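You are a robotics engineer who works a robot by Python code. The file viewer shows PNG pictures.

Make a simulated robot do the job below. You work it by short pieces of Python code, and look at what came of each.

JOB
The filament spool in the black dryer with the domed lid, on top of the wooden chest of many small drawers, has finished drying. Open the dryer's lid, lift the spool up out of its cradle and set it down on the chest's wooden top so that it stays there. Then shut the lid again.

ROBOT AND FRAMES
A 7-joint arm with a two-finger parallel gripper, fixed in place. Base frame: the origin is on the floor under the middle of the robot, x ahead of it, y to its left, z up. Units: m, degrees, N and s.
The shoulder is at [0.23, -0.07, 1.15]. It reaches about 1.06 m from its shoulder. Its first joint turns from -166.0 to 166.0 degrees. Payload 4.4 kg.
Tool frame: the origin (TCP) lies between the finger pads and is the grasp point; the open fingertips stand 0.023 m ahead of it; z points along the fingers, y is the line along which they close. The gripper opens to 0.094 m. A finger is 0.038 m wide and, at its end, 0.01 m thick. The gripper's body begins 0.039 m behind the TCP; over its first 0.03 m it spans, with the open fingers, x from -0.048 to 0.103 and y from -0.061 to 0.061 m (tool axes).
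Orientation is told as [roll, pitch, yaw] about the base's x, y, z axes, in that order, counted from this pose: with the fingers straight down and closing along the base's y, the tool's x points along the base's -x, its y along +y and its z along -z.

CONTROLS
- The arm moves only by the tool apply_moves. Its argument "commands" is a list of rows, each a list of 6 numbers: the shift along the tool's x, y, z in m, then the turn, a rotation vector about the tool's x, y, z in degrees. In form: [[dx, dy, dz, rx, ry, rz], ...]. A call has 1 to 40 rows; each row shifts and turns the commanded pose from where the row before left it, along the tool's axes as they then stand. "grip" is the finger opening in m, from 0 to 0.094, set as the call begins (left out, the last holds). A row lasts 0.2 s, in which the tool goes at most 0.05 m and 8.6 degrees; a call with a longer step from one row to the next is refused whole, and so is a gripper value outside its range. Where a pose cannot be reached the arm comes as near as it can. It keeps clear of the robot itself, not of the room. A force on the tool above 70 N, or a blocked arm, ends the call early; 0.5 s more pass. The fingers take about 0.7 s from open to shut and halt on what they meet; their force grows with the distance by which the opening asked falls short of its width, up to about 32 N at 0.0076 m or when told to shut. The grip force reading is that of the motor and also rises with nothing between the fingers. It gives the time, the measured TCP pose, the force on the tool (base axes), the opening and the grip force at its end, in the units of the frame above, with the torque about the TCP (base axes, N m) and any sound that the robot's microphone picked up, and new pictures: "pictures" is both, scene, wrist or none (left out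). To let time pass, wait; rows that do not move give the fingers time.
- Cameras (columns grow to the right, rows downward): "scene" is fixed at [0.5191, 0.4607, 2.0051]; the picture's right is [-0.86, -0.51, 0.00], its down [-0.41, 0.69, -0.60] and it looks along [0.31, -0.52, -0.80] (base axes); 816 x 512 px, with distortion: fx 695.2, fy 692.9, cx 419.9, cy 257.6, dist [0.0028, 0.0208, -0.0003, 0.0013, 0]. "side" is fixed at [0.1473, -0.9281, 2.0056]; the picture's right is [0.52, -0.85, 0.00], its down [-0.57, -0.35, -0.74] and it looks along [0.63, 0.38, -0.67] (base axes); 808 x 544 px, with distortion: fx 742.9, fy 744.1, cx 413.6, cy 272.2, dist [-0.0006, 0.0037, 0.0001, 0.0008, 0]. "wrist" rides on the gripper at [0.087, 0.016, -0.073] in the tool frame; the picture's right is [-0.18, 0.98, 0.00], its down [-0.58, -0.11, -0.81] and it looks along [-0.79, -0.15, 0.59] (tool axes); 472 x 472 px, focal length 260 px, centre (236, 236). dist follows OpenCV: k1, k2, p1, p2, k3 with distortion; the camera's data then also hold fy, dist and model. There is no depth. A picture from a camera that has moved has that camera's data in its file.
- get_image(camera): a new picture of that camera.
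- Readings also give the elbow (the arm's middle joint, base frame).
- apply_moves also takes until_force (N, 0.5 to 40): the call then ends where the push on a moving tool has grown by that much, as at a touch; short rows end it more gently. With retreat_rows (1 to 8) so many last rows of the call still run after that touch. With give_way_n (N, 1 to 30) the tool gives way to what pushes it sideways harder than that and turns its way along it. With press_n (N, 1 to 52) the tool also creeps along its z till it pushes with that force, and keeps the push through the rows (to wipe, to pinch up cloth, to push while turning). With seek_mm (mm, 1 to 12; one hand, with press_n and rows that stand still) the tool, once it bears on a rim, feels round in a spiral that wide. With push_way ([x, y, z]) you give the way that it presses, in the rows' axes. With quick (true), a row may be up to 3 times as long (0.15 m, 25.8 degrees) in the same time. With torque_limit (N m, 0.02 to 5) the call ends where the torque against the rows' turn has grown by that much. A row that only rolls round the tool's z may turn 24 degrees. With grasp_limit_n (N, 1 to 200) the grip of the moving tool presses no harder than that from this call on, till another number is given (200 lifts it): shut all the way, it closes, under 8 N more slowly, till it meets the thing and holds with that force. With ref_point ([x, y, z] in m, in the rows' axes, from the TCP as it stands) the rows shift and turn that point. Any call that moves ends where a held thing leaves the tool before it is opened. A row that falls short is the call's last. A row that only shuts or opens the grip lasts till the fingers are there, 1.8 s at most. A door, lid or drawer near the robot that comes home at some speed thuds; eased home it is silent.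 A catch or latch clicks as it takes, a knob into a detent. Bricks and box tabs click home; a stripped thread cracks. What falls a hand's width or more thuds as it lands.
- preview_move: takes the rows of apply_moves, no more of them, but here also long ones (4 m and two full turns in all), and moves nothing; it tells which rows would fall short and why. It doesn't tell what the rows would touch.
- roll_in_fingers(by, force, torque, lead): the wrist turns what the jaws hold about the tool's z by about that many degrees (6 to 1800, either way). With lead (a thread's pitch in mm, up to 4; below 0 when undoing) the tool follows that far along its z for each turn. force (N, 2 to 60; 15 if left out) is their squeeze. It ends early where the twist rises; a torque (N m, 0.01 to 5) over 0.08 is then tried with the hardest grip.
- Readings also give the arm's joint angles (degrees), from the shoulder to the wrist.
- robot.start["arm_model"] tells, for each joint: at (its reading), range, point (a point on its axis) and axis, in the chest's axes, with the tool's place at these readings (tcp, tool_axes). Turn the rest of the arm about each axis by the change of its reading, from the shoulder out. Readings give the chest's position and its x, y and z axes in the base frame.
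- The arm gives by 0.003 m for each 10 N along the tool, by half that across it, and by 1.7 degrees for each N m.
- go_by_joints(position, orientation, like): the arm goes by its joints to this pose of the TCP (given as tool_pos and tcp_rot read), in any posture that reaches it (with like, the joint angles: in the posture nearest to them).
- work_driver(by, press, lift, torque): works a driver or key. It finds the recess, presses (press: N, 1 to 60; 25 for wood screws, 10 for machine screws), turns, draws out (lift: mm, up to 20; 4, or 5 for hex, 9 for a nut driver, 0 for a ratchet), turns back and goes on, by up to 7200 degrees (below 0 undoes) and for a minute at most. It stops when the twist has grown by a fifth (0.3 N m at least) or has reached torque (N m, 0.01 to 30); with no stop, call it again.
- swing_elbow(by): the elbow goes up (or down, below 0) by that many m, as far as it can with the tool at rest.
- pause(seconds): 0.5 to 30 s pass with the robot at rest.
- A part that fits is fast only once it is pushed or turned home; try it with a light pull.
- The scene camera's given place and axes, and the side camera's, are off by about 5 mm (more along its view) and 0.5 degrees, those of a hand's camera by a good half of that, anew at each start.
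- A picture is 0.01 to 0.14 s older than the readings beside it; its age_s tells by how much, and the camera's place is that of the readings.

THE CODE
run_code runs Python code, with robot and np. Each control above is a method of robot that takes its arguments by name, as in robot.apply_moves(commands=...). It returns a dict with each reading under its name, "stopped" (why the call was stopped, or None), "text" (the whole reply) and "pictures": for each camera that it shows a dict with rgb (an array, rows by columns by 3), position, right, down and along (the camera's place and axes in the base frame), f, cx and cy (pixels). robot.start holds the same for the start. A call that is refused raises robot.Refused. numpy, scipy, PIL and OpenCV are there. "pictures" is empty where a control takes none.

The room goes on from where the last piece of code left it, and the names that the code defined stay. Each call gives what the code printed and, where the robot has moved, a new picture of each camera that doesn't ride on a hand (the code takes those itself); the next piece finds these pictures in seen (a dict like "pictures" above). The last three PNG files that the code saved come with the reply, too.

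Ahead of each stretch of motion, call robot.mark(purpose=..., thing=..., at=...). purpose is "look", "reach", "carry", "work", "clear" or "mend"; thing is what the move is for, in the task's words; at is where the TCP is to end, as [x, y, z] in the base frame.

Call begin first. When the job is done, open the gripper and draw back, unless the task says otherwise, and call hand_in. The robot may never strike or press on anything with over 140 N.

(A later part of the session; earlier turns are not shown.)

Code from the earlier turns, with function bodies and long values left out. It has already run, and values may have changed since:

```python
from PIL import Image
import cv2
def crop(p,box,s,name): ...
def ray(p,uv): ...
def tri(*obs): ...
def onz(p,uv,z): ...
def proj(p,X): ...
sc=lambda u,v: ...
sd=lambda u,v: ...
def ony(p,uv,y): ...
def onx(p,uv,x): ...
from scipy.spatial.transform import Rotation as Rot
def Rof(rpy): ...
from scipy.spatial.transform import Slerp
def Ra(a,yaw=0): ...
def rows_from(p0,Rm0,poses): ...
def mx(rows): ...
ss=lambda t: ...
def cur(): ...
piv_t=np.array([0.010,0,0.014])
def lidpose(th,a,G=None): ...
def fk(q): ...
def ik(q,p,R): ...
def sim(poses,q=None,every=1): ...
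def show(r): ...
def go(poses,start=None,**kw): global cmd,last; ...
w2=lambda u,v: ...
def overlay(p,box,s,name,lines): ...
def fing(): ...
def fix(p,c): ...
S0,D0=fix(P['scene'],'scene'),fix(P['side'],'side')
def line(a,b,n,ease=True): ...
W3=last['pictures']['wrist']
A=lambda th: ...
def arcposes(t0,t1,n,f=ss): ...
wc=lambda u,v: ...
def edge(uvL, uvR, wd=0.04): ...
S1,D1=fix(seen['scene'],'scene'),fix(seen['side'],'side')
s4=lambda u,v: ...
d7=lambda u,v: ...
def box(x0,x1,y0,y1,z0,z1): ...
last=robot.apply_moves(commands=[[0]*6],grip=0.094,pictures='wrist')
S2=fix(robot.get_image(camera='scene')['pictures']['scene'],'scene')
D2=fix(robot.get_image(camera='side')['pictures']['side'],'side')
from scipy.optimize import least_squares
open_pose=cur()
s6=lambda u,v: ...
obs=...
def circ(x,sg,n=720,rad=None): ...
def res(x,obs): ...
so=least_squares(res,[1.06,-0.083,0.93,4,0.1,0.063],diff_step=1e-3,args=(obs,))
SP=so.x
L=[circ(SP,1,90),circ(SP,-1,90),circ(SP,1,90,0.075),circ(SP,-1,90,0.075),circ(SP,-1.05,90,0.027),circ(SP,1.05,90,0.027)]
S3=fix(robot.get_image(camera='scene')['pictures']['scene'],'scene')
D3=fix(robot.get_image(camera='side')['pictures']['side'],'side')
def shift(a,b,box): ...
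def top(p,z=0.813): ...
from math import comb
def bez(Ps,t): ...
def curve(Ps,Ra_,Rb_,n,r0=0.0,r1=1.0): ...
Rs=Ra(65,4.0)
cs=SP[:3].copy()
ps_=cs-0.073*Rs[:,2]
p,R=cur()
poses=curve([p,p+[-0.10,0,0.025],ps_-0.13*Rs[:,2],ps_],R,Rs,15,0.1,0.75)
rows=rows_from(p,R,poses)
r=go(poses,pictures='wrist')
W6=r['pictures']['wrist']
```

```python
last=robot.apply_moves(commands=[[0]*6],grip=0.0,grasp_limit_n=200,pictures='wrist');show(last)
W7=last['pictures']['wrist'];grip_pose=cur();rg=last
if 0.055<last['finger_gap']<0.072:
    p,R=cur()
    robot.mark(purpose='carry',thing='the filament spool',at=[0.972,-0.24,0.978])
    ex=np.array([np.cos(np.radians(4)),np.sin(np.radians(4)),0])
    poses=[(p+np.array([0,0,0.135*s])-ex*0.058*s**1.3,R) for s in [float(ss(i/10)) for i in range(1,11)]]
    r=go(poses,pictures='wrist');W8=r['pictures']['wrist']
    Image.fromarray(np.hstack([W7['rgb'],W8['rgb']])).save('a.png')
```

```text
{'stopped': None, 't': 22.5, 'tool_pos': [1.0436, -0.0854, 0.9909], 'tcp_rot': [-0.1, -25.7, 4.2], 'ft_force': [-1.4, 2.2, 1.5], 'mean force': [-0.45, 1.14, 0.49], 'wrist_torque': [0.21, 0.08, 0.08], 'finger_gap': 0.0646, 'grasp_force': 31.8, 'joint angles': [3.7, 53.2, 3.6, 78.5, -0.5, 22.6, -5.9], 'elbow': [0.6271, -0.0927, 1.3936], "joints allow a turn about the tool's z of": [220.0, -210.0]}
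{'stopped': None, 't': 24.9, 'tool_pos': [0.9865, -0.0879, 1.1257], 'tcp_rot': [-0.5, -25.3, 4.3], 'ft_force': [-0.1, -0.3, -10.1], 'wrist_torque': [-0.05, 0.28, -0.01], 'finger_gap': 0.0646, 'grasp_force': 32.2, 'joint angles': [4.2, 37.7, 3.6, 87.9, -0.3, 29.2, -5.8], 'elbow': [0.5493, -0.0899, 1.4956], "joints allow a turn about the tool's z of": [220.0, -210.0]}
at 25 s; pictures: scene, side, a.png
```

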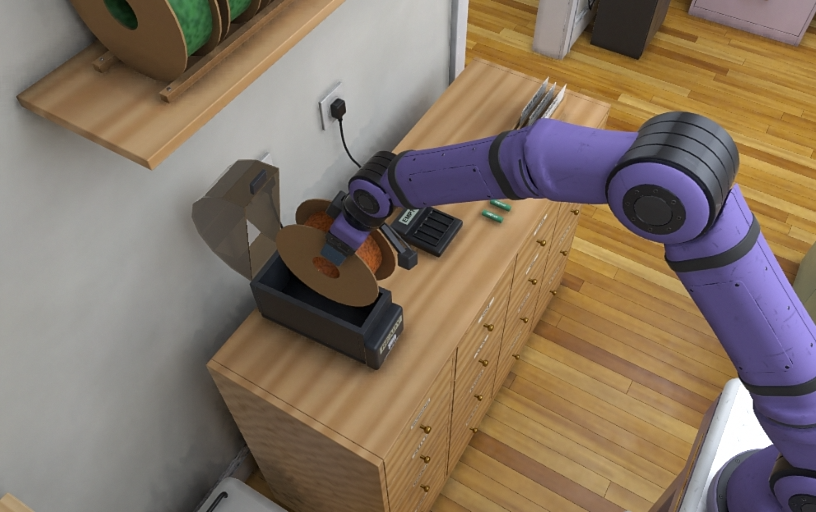

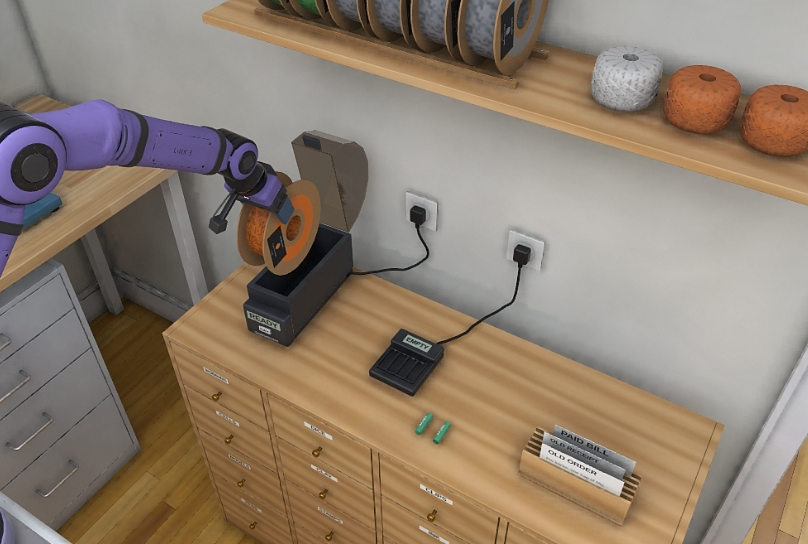

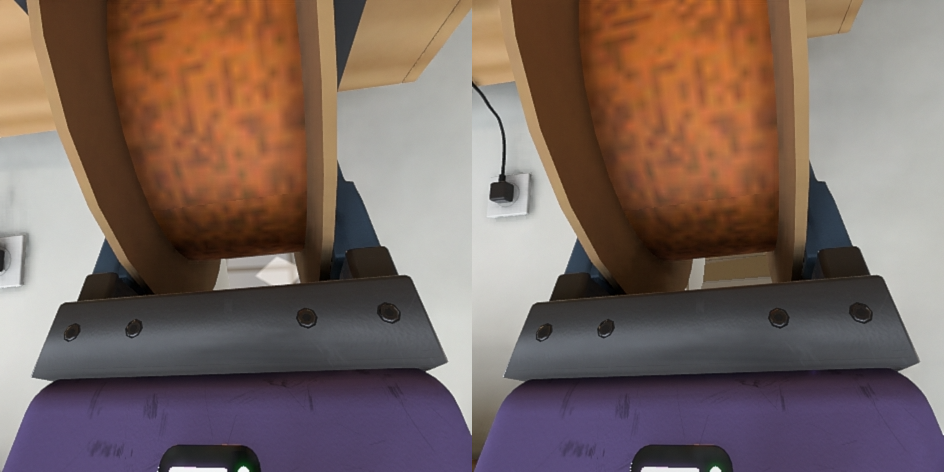

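```python
p,R=cur()
e=np.array([0.975,-0.241,0.992]);Re=Ra(65,0)
poses=curve([p,p+[-0.005,-0.11,0.012],[0.977,-0.245,1.14],e],R,Re,14,0,0.7)
for q,_ in poses:print(q, 'bottom',round(q[2]-0.166,3),'left',round(q[1]+0.035,3))
rows=rows_from(p,R,poses);print(mx(rows),robot.preview_move(commands=rows)['text'])
r=go(poses,pictures='wrist')
```

```text
[ 0.9863 -0.0916  1.1261] bottom 0.96 left -0.057
[ 0.9858 -0.1021  1.1272] bottom 0.961 left -0.067
[ 0.9851 -0.1182  1.1288] bottom 0.963 left -0.083
[ 0.984  -0.1389  1.1303] bottom 0.964 left -0.104
[ 0.9826 -0.1629  1.1306] bottom 0.965 left -0.128
[ 0.981  -0.1889  1.1269] bottom 0.961 left -0.154
[ 0.9791 -0.2131  1.1144] bottom 0.948 left -0.178
[ 0.9776 -0.2289  1.0922] bottom 0.926 left -0.194
[ 0.9766 -0.2366  1.067 ] bottom 0.901 left -0.202
[ 0.9759 -0.2399  1.0432] bottom 0.877 left -0.205
[ 0.9755 -0.241   1.0225] bottom 0.857 left -0.206
[ 0.9752 -0.2412  1.0063] bottom 0.84 left -0.206
[ 0.9751 -0.2411  0.9958] bottom 0.83 left -0.206
[ 0.975 -0.241  0.992] bottom 0.826 left -0.206
(14, np.float64(0.027283936892099066), np.float64(0.6268387995191197)) every row is in reach
{'stopped': None, 't': 28.6, 'tool_pos': [0.975, -0.2413, 0.9927], 'tcp_rot': [0.0, -24.9, -0.4], 'ft_force': [0.5, 0.2, -9.6], 'wrist_torque': [0.01, 0.29, 0.05], 'finger_gap': 0.0646, 'grasp_force': 32.0, 'joint angles': [19.1, 48.5, 7.3, 88.6, 2.5, 18.9, -17.2], 'elbow': [0.59, -0.1884, 1.4262], "joints allow a turn about the tool's z of": [240.0, -210.0]}
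at 29 s; pictures: scene, side
```

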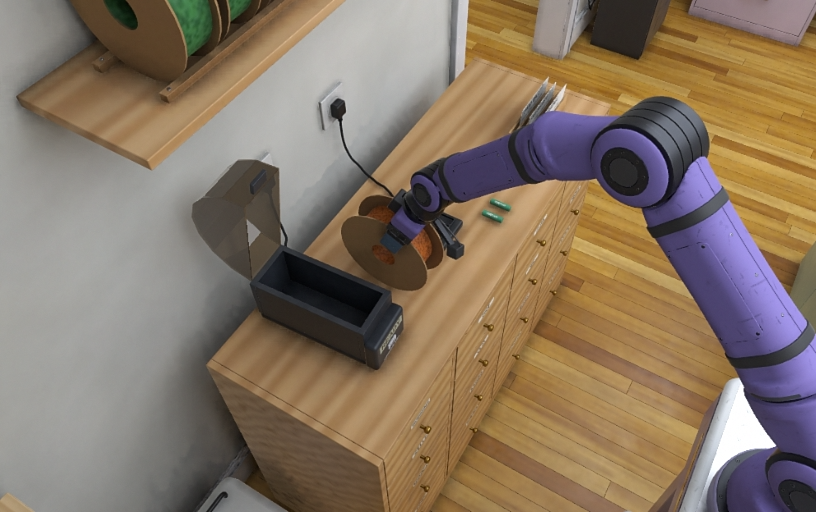

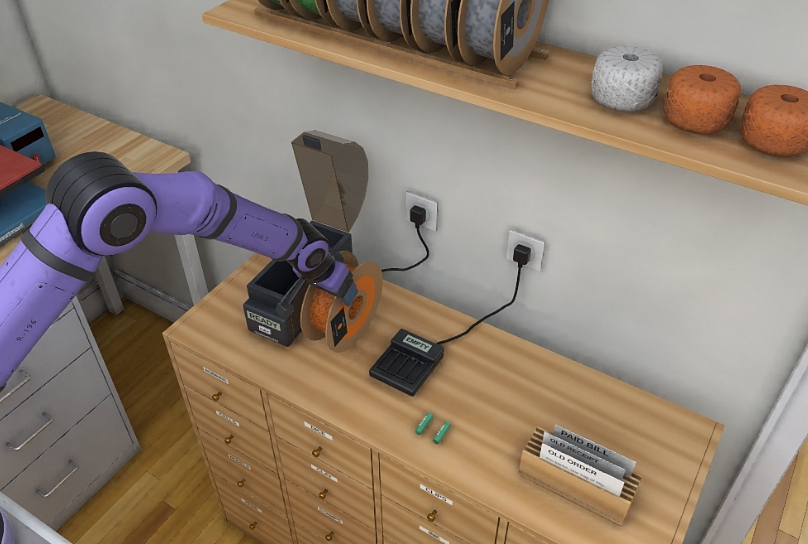

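```python
p,R=cur()
dz=np.cumsum([0.003,0.003,0.002]+[0.0012]*14)
r=go([(p-[0,0,d],R) for d in dz],until_force=6,pictures='wrist')
last=robot.pause(seconds=0.5);show(last)
```

```text
{'stopped': "stopped in row 17: the force on the tool changed by as much as was asked; the commanded pose now lies on the row's line, as far along as the tool got", 't': 32.9, 'tool_pos': [0.9742, -0.2402, 0.9711], 'tcp_rot': [0.1, -25.1, -0.3], 'ft_force': [0.3, 0.6, -6.3], 'wrist_torque': [-0.04, 0.16, 0.0], 'finger_gap': 0.0646, 'grasp_force': 31.6, 'joint angles': [19.1, 50.3, 7.4, 88.7, 2.4, 16.9, -17.4], 'elbow': [0.5986, -0.1887, 1.4136], "joints allow a turn about the tool's z of": [240.0, -210.0], 'stopped in row 17': "the force on the tool changed by as much as was asked; the commanded pose now lies on the row's line, as far along as the tool got"}
{'stopped': None, 't': 33.4, 'tool_pos': [0.9748, -0.2407, 0.9711], 'tcp_rot': [0.0, -24.9, -0.4], 'ft_force': [-0.4, -0.5, -8.1], 'mean force': [-0.16, 0.01, -7.39], 'wrist_torque': [0.01, 0.22, 0.0], 'finger_gap': 0.0646, 'grasp_force': 31.4, 'joint angles': [19.0, 50.4, 7.3, 88.5, 2.4, 17.1, -17.3], 'elbow': [0.5951, -0.1902, 1.4165]}
at 33 s; pictures: scene, side
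```

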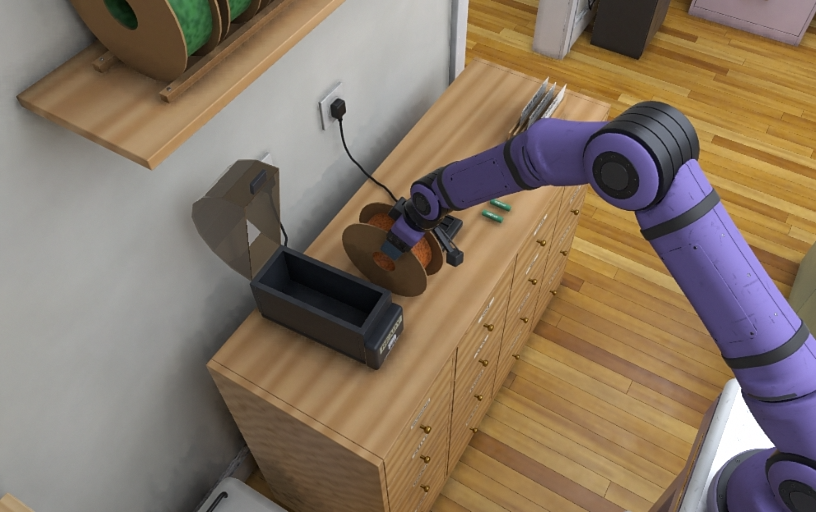

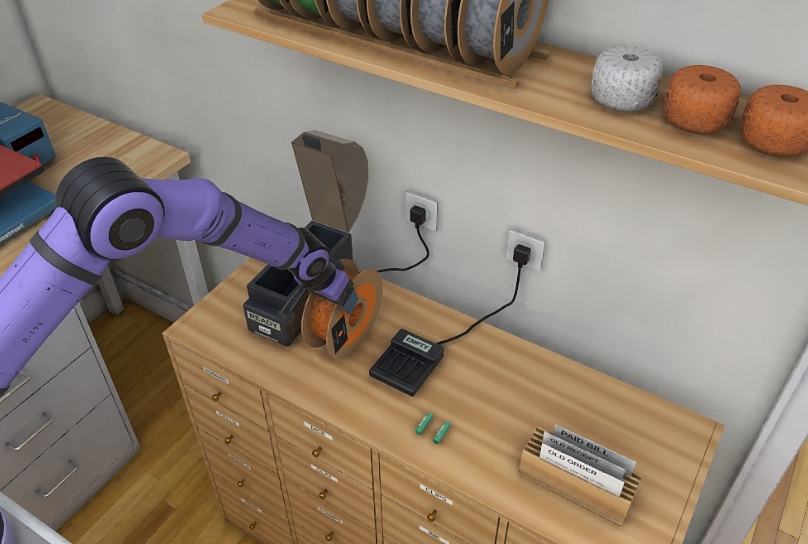

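```python
p,R=cur()
r=go([(p-[0,0,0.0015],R)]*3)
if abs(r['mean force'][2])<5 and abs(r['mean force'][0])<2:
    robot.mark(purpose='clear',thing='the filament spool',at=list(map(float,cur()[0])))
    Wa=robot.get_image(camera='wrist')['pictures']['wrist']
    last=robot.apply_moves(commands=[[0]*6],grip=0.094,pictures='wrist');show(last)
    Wb=last['pictures']['wrist']
    last=robot.pause(seconds=1.0)
    Wc=robot.get_image(camera='wrist')['pictures']['wrist']
    print(shift(Wa,Wb,(150,20,290,200)),shift(Wb,Wc,(150,20,290,200)))
    Image.fromarray(np.hstack([Wa['rgb'],Wb['rgb'],Wc['rgb']])).save('a.png')
```

```text
{'stopped': None, 't': 34.1, 'tool_pos': [0.9745, -0.2409, 0.971], 'tcp_rot': [-0.1, -25.0, -0.3], 'ft_force': [0.3, 1.0, -6.0], 'mean force': [-0.21, 0.99, -5.52], 'wrist_torque': [-0.01, 0.18, 0.0], 'finger_gap': 0.0646, 'grasp_force': 32.1, 'joint angles': [19.1, 50.3, 7.4, 88.6, 2.4, 16.9, -17.4], 'elbow': [0.5946, -0.1908, 1.417], "joints allow a turn about the tool's z of": [240.0, -210.0]}
at 34 s; pictures: scene, side
```

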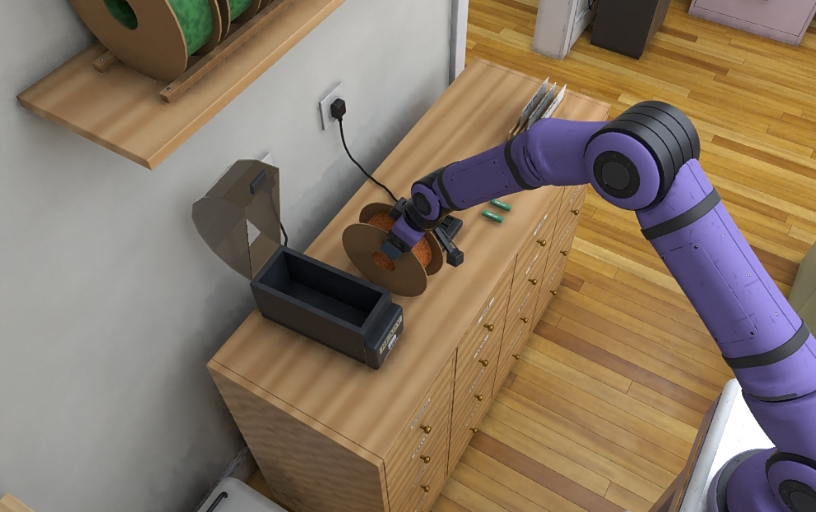

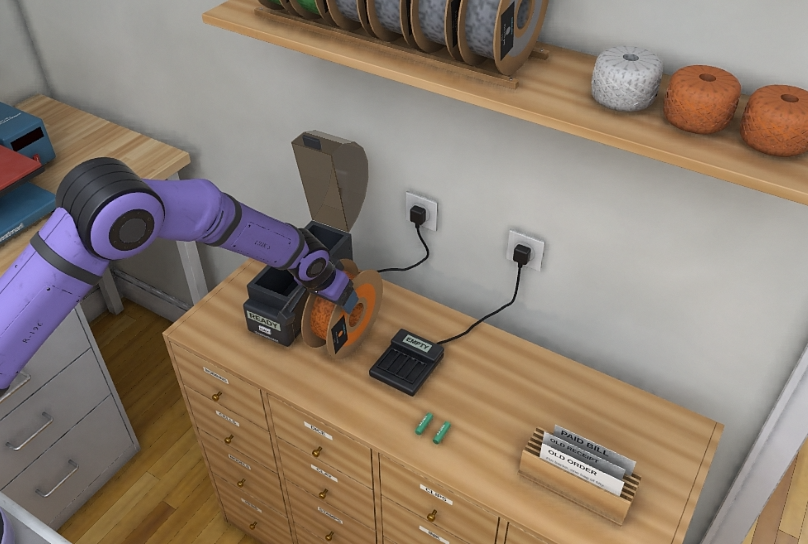

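```python
p,R=cur()
r=go([(p-[0,0,0.0015],R)]*3)
if abs(r['mean force'][0])<2:
    robot.mark(purpose='clear',thing='the filament spool',at=list(map(float,cur()[0])))
    Wa=robot.get_image(camera='wrist')['pictures']['wrist']
    last=robot.apply_moves(commands=[[0]*6],grip=0.094,pictures='wrist');show(last)
    Wb=last['pictures']['wrist']
    last=robot.pause(seconds=1.0)
    Wc=robot.get_image(camera='wrist')['pictures']['wrist']
    Image.fromarray(np.hstack([Wa['rgb'],Wb['rgb'],Wc['rgb']])).save('a.png')
    print(shift(Wa,Wb,(150,20,290,200)),shift(Wb,Wc,(150,20,290,200)))
```

```text
{'stopped': None, 't': 34.8, 'tool_pos': [0.9744, -0.2407, 0.9709], 'tcp_rot': [-0.1, -25.3, -0.3], 'ft_force': [-0.6, 0.2, -0.1], 'mean force': [-0.84, 0.71, -0.47], 'wrist_torque': [-0.04, 0.1, 0.02], 'finger_gap': 0.0646, 'grasp_force': 31.4, 'joint angles': [19.1, 50.4, 7.4, 88.8, 2.4, 16.5, -17.4], 'elbow': [0.5946, -0.1908, 1.417], "joints allow a turn about the tool's z of": [240.0, -210.0]}
{'stopped': None, 't': 36.8, 'tool_pos': [0.9733, -0.2407, 0.9716], 'tcp_rot': [-0.1, -25.3, -0.3], 'ft_force': [0.2, 0.3, 0.3], 'mean force': [-0.13, -0.26, -1.29], 'wrist_torque': [0.01, -0.01, 0.0], 'finger_gap': 0.0941, 'grasp_force': 0.1, 'joint angles': [19.2, 50.4, 7.5, 88.8, 2.4, 16.4, -17.5], 'elbow': [0.5971, -0.1937, 1.4146], "joints allow a turn about the tool's z of": [240.0, -210.0]}
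(array([-0.3594,  5.0014], dtype=float32), 0.64) (array([0.1629, 0.5259], dtype=float32), 0.976)
at 38 s; pictures: scene, side, a.png
```

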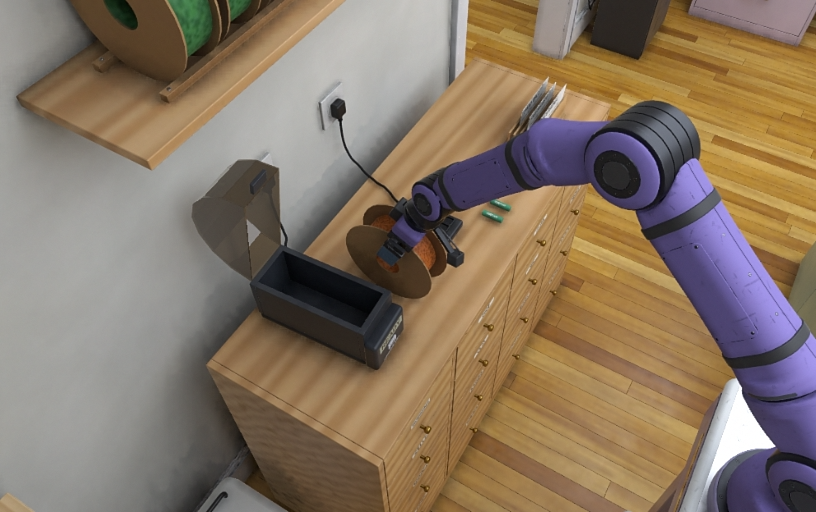

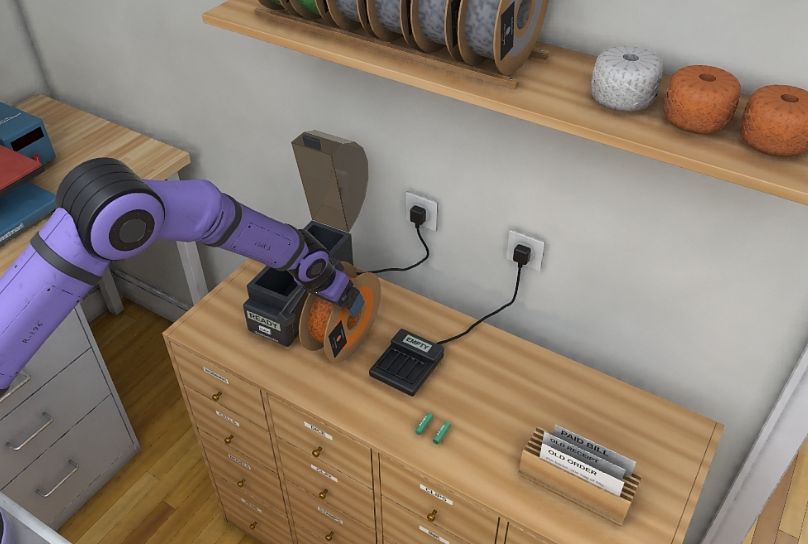

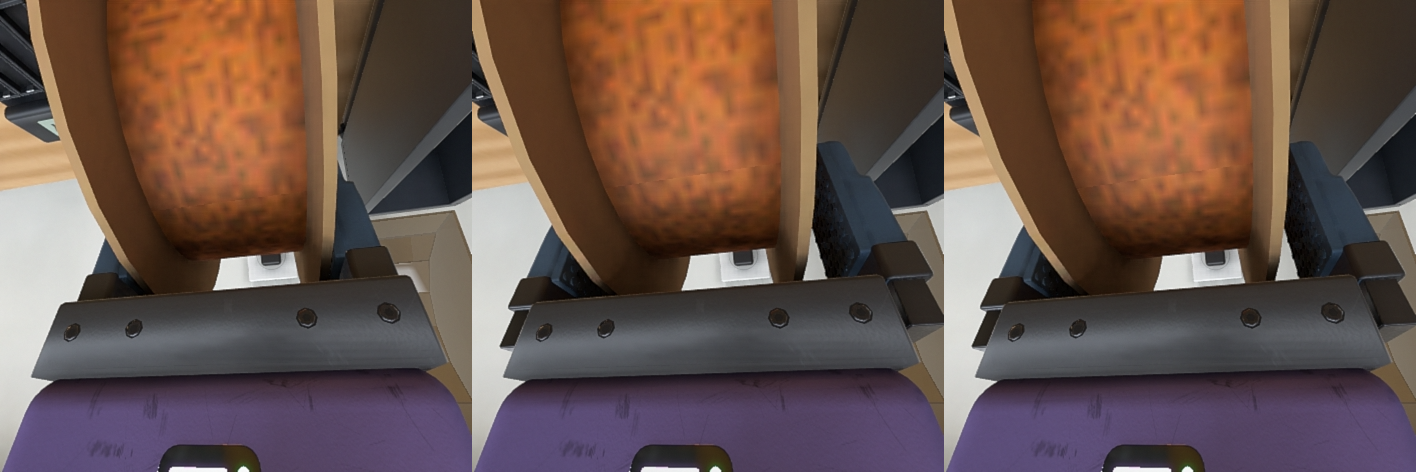

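```python
prev=Wc;Sp=seen['scene']
for i in range(3):
    last=robot.pause(seconds=0.7)
    Wn=robot.get_image(camera='wrist')['pictures']['wrist']
    print(last['t'],last['mean force'],shift(Wc,Wn,(150,20,290,200)))
S5=fix(robot.get_image(camera='scene')['pictures']['scene'],'scene');D5=fix(robot.get_image(camera='side')['pictures']['side'],'side')
crop(Wn,(0,0,472,472),2,'a.png');crop(S5,(170,140,470,380),4,'b.png');crop(D5,(230,115,410,375),4,'c.png')
```

```text
38.5 [0.38, -0.22, 0.16] (array([0.016 , 0.0454], dtype=float32), 0.999)
39.2 [-0.06, -0.21, 0.16] (array([-0.0217,  0.0386], dtype=float32), 0.999)
39.9 [0.11, 0.1, -0.03] (array([0.0403, 0.0221], dtype=float32), 0.999)
at 40 s; pictures: scene, side, a.png, b.png, c.png
```

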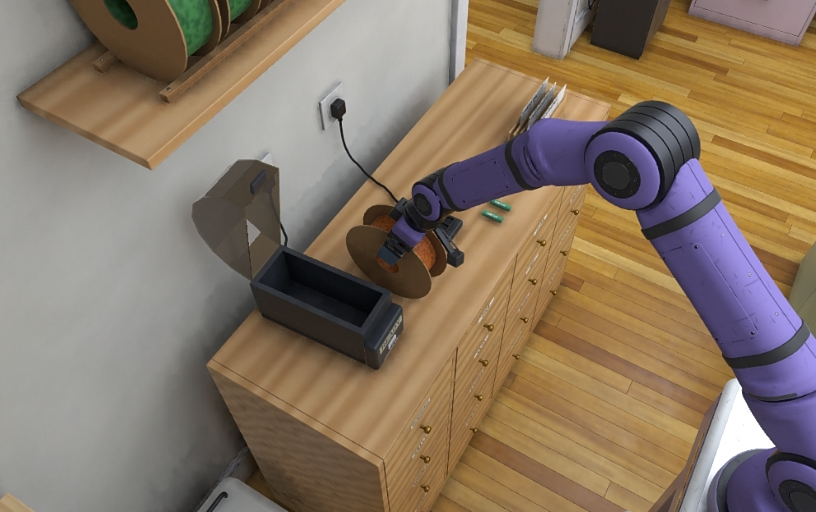

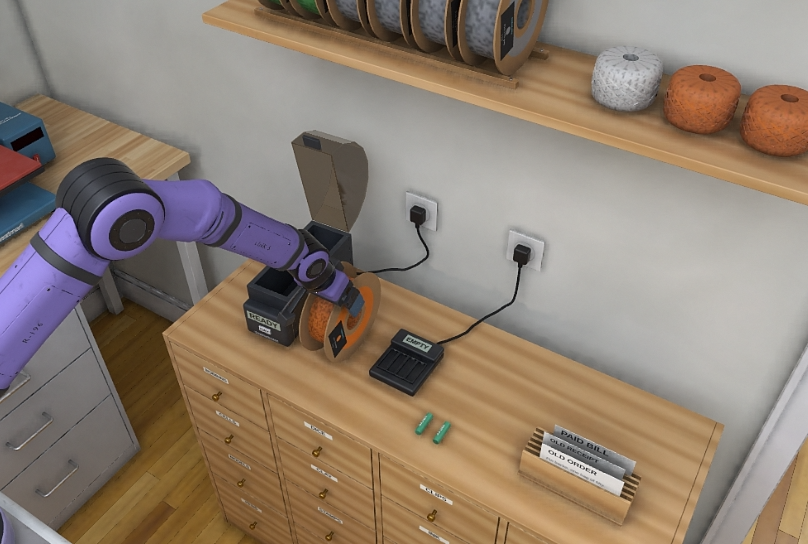

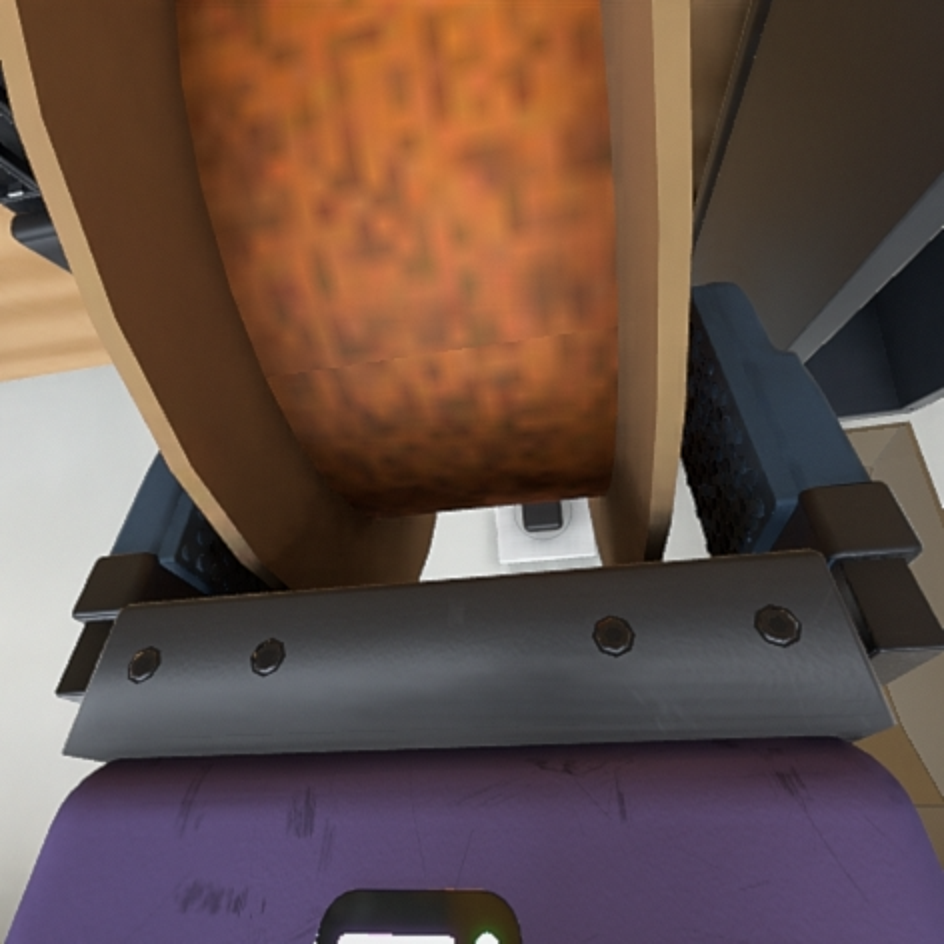

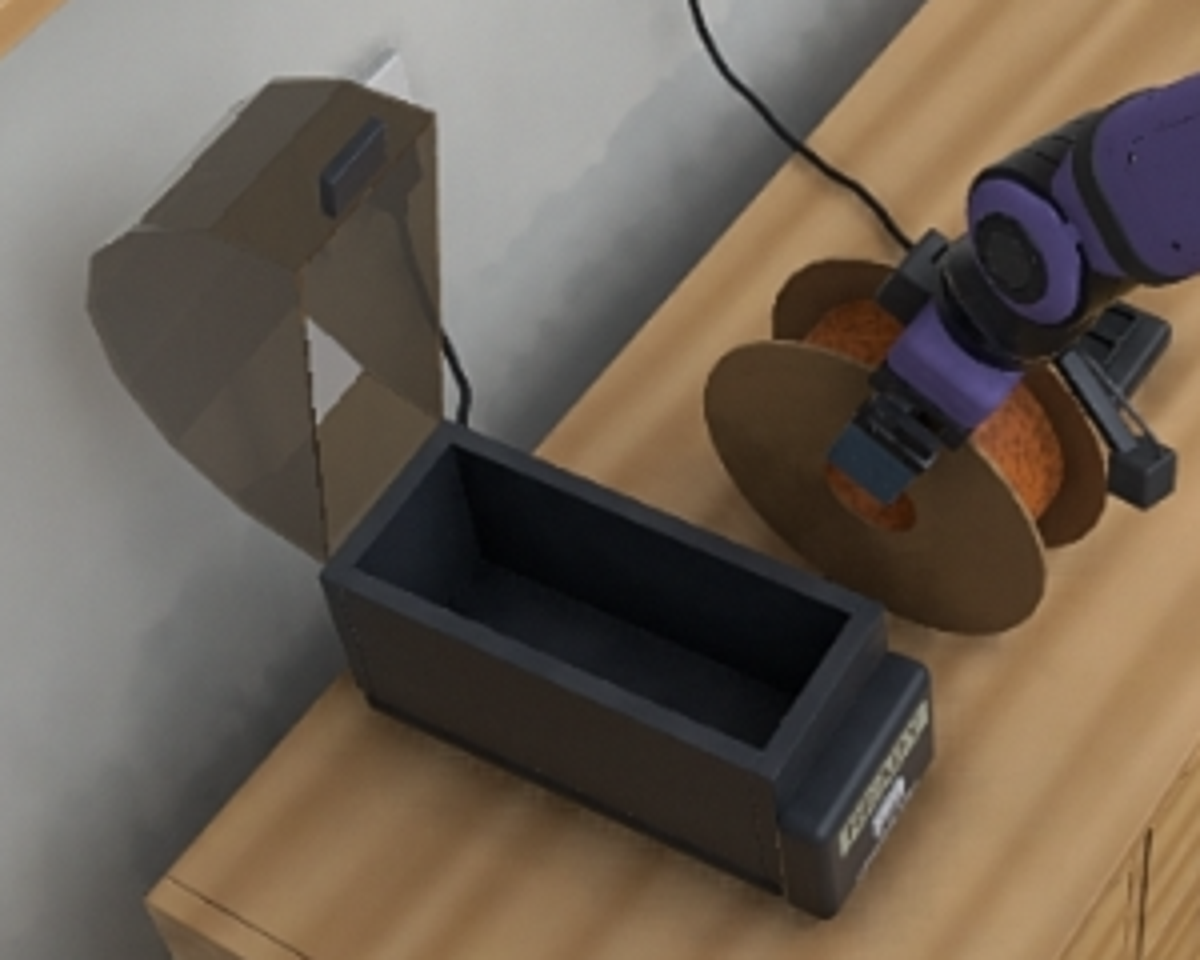

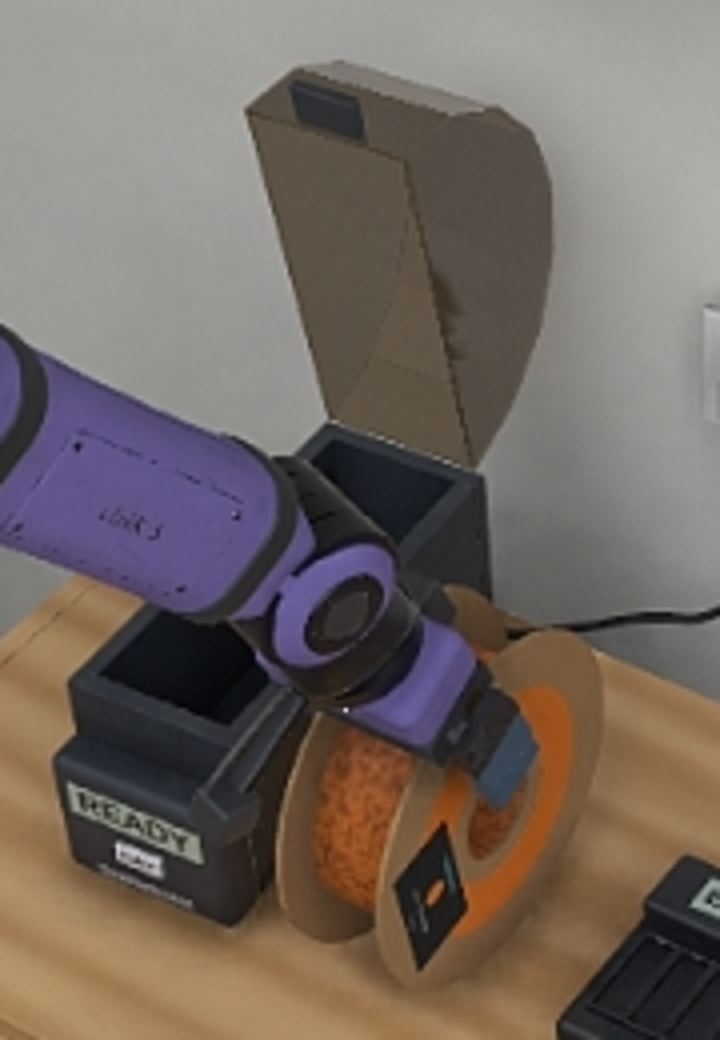

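```python
YW=3.7
p,R=cur()
up=p-R[:,2]*0.055+np.array([0,0,0.025])
robot.mark(purpose='clear',thing='the filament spool',at=up.tolist())
r=go(line((p,R),(up,R),5))
D6=fix(robot.get_image(camera='side')['pictures']['side'],'side')
sh,cc=shift(D5,D6,(312,322,360,366));print(sh,cc)
Ro=Ra(32.3,YW);Go=open_pose[0]+open_pose[1]@piv_t;Go[1]=-0.079;po=Go-Ro@piv_t;print(Go,po)
if np.linalg.norm(sh)<0.3:
    p,R=cur();pre=po-0.025*Ro[:,2]
    poses=curve([p,p+[-0.01,0.0,0.09],pre+[-0.13,-0.01,0.02],pre],R,Ro,13,0.1,0.85)
    rows=rows_from(p,R,poses);print(mx(rows),robot.preview_move(commands=rows)['text'])
    robot.mark(purpose='reach',thing="the dryer lid's tab",at=po.tolist())
    r=go(poses,grip=0.065,pictures='wrist');W9=r['pictures']['wrist']
    crop(W9,(136,60,336,260),5,'a.png')
```

```text
{'stopped': None, 't': 41.3, 'tool_pos': [0.9501, -0.2407, 1.0416], 'tcp_rot': [-0.1, -25.3, -0.3], 'ft_force': [0.4, 0.5, 0.0], 'wrist_torque': [-0.02, -0.01, 0.0], 'finger_gap': 0.0941, 'grasp_force': 0.1, 'joint angles': [20.2, 42.4, 8.0, 93.0, 2.6, 20.3, -17.4], 'elbow': [0.5559, -0.1875, 1.4669], "joints allow a turn about the tool's z of": [240.0, -210.0]}
[-0.0145  0.0019] 0.998
[ 1.1496 -0.079   1.1838] [ 1.1431 -0.0794  1.1997]
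(13, np.float64(0.03860486817698289), np.float64(5.012830309546144)) every row is in reach
{'stopped': None, 't': 44.3, 'tool_pos': [1.1239, -0.0801, 1.2132], 'tcp_rot': [0.4, -57.6, 3.3], 'ft_force': [-0.2, -0.1, 0.4], 'wrist_torque': [0.05, -0.01, -0.02], 'finger_gap': 0.0649, 'grasp_force': 0.1, 'joint angles': [6.0, 44.0, 7.8, 72.7, 5.6, 6.0, -12.1], 'elbow': [0.5845, -0.1007, 1.46], "joints allow a turn about the tool's z of": [240.0, -220.0]}
at 44 s; pictures: scene, side, a.png
```

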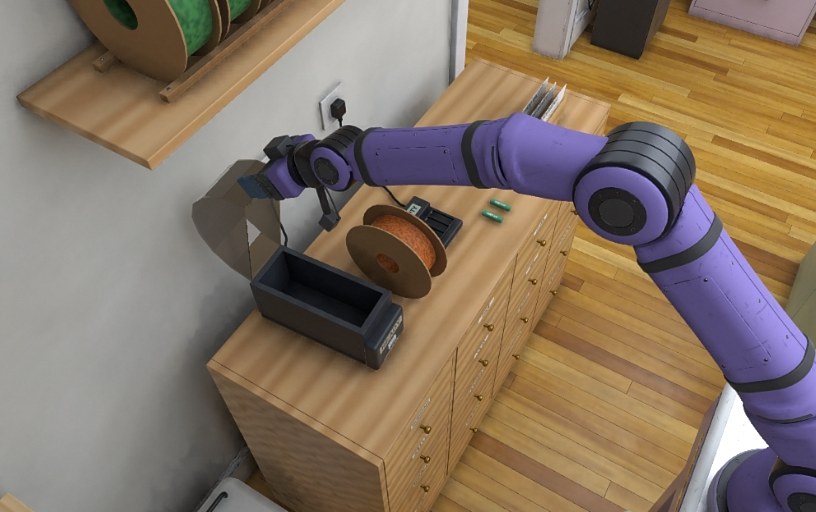

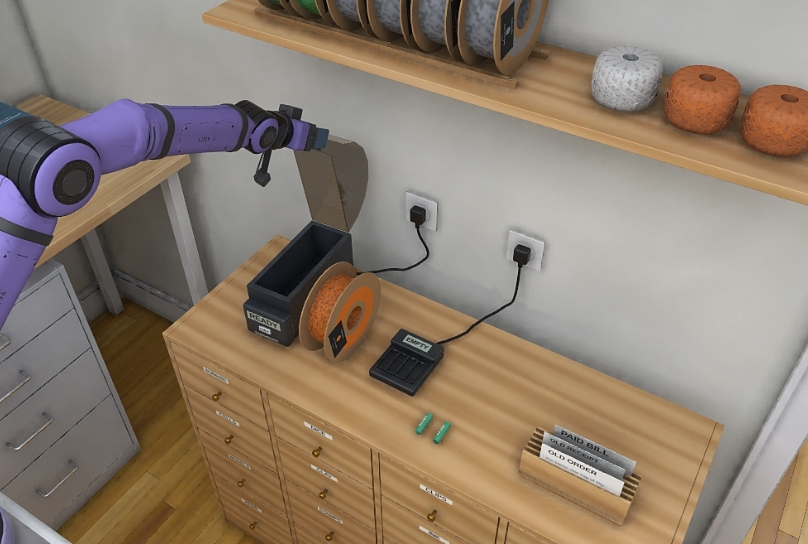

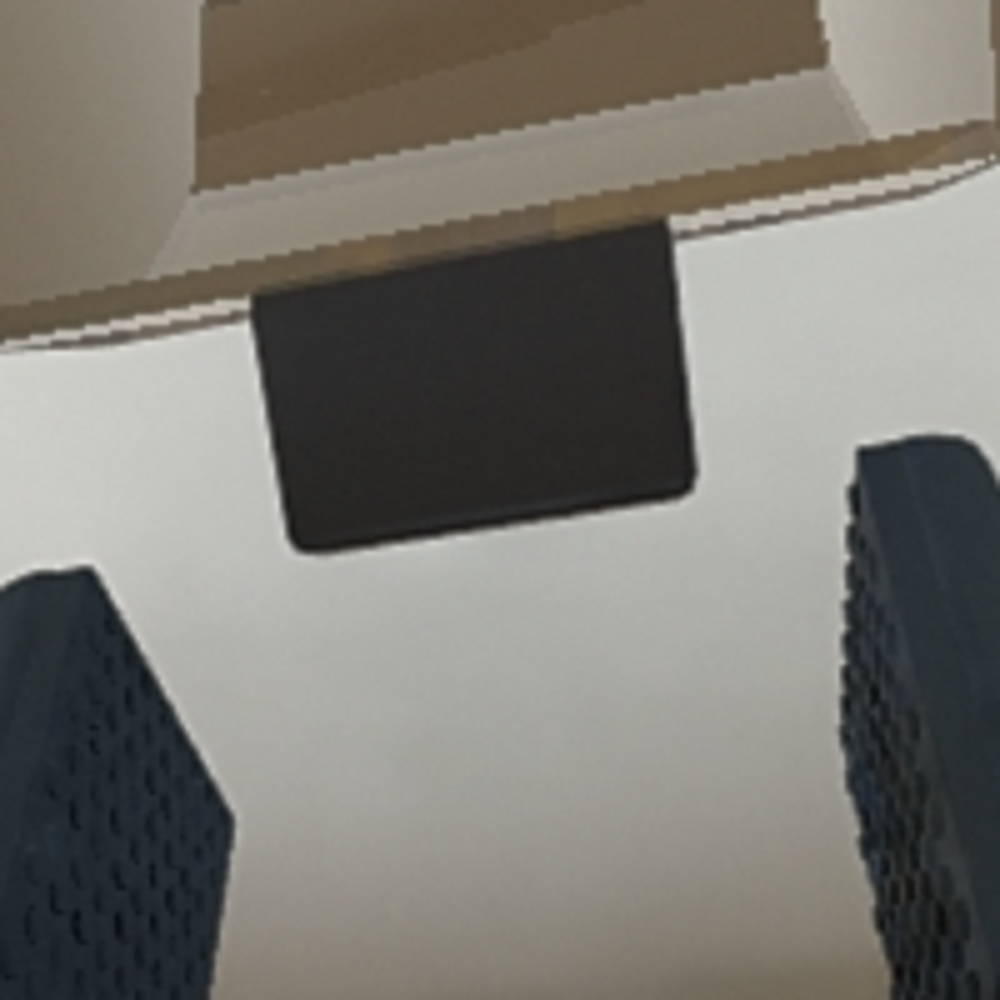

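```python
r=go(line(cur(),(po,Ro),3))
last=robot.apply_moves(commands=[[0]*6],grip=0.0,grasp_limit_n=8,pictures='wrist');show(last)
crop(last['pictures']['wrist'],(136,90,336,290),4,'a.png')
p,R=cur();Gn=p+R@piv_t
ex=np.array([np.cos(np.radians(YW)),np.sin(np.radians(YW)),0]);ez=np.array([0,0,1.])
H2=np.array([1.1843,Gn[1]+(1.1843-Gn[0])*np.tan(np.radians(YW)),0.929])
d=Gn-H2;rad=np.linalg.norm(d);th0=np.degrees(np.arctan2(d[2],-d@ex))-1.47;print(Gn,rad,th0)
def lid2(th):
    t=np.radians(th+1.47);Hh=H2-ex*0.002*(1-max(th,0)/th0)
    g=Hh+rad*(-np.cos(t)*ex+np.sin(t)*ez);Rr=Ra(A(max(th,0)),YW);return g-Rr@piv_t,Rr
if 0.037<last['finger_gap']<0.043 and abs(rad-0.257)<0.003:
    robot.mark(purpose='work',thing="the dryer's lid (shut it)",at=lid2(0)[0].tolist())
    poses=[lid2(th0+(4-th0)*float(ss(i/20))) for i in range(1,21)]
    r=go(poses,start=lid2(th0),pictures='wrist')
    crop(last['pictures']['wrist'],(0,0,472,472),2,'b.png')
```

```text
{'stopped': None, 't': 45.3, 'tool_pos': [1.1431, -0.0794, 1.2003], 'tcp_rot': [0.4, -57.7, 3.3], 'ft_force': [-0.5, -0.4, 0.1], 'wrist_torque': [0.01, -0.03, 0.0], 'finger_gap': 0.0649, 'grasp_force': 0.0, 'joint angles': [5.4, 47.2, 7.3, 68.5, 5.5, 7.0, -11.9], 'elbow': [0.5998, -0.1002, 1.4358], "joints allow a turn about the tool's z of": [240.0, -220.0]}
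{'stopped': None, 't': 47.2, 'tool_pos': [1.1431, -0.078, 1.1991], 'tcp_rot': [0.1, -57.5, 3.6], 'ft_force': [0.4, 2.0, 1.1], 'mean force': [-0.33, 0.27, 0.16], 'wrist_torque': [-0.01, -0.03, 0.08], 'finger_gap': 0.0398, 'grasp_force': 6.3, 'joint angles': [5.2, 47.3, 7.1, 68.3, 5.4, 7.4, -11.9], 'elbow': [0.5991, -0.0972, 1.4352], "joints allow a turn about the tool's z of": [240.0, -220.0]}
[ 1.1495 -0.0776  1.1831] 0.25652254034460326 80.72136384030769
{'stopped': None, 't': 51.5, 'tool_pos': [0.916, -0.0945, 0.9678], 'tcp_rot': [0.4, -73.2, 3.5], 'ft_force': [1.7, -0.2, 0.8], 'wrist_torque': [-0.02, -0.12, -0.01], 'finger_gap': 0.0402, 'grasp_force': 5.8, 'joint angles': [19.0, 52.1, 18.1, 117.1, -7.7, -58.9, -13.0], 'elbow': [0.6018, -0.1859, 1.4055], "joints allow a turn about the tool's z of": [290.0, -280.0]}
at 52 s; pictures: scene, side, a.png, b.png
```

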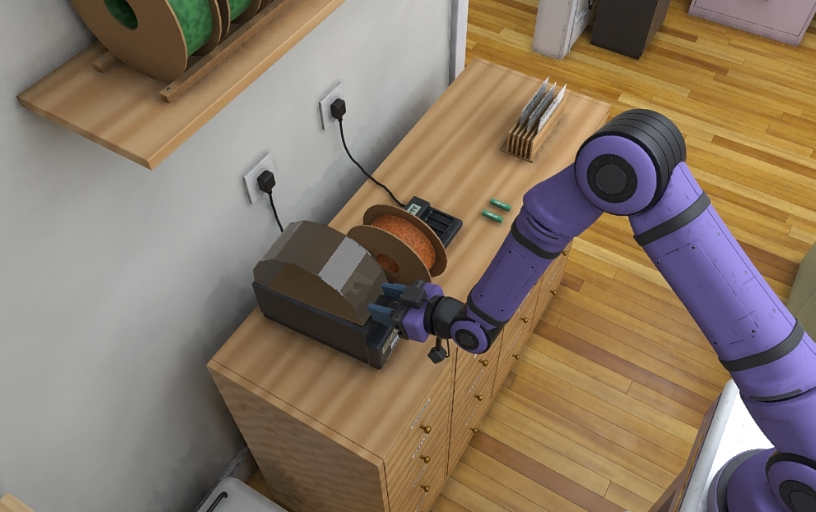

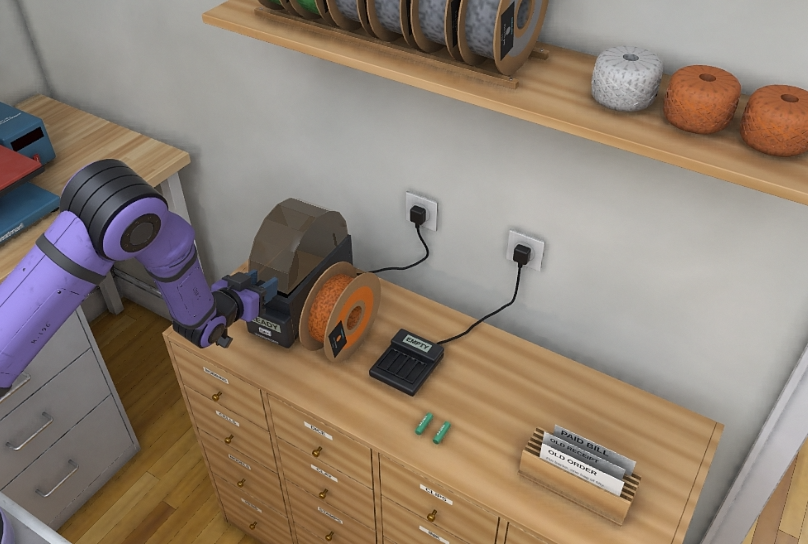

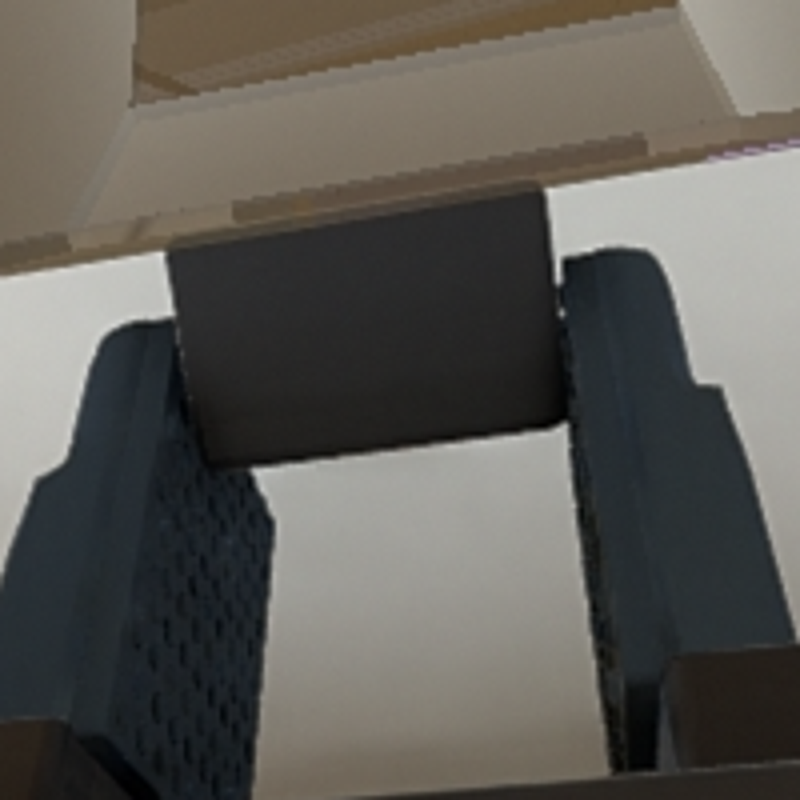

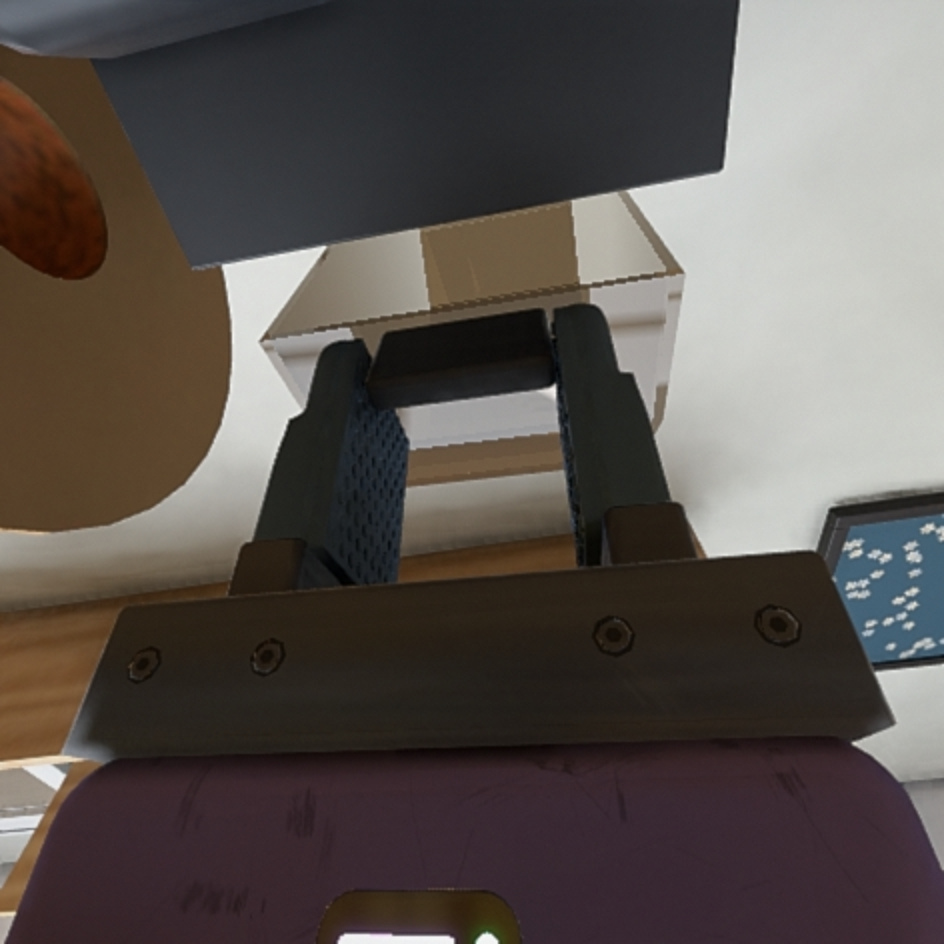

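```python
ths=[3.2,2.3,1.5,0.9,0.5,0.1,-0.3,-0.7,-1.1,-1.5]
r=go([lid2(t) for t in ths],start=lid2(4),until_force=3.5,pictures='wrist')
Image.fromarray(np.hstack([W3['rgb'][80:280,90:380],last['pictures']['wrist']['rgb'][80:280,90:380]])).resize((1450,500),Image.BICUBIC).save('a.png')
S7=fix(robot.get_image(camera='scene')['pictures']['scene'],'scene')
print(shift(S5,S7,(255,315,385,370)))
```

```text
{'stopped': "stopped in row 9: the force on the tool changed by as much as was asked; the commanded pose now lies on the row's line, as far along as the tool got", 't': 53.9, 'tool_pos': [0.9149, -0.0954, 0.9501], 'tcp_rot': [-0.9, -74.8, 4.7], 'ft_force': [1.9, 0.0, 0.9], 'wrist_torque': [0.0, -0.01, 0.03], 'finger_gap': 0.0402, 'grasp_force': 6.3, 'joint angles': [18.7, 54.9, 17.6, 116.5, -8.6, -62.6, -13.4], 'elbow': [0.6206, -0.1898, 1.387], "joints allow a turn about the tool's z of": [280.0, -280.0], 'stopped in row 9': "the force on the tool changed by as much as was asked; the commanded pose now lies on the row's line, as far along as the tool got"}
(array([ 2.444 , -0.1988], dtype=float32), 0.951)
at 54 s; pictures: scene, side, a.png
```

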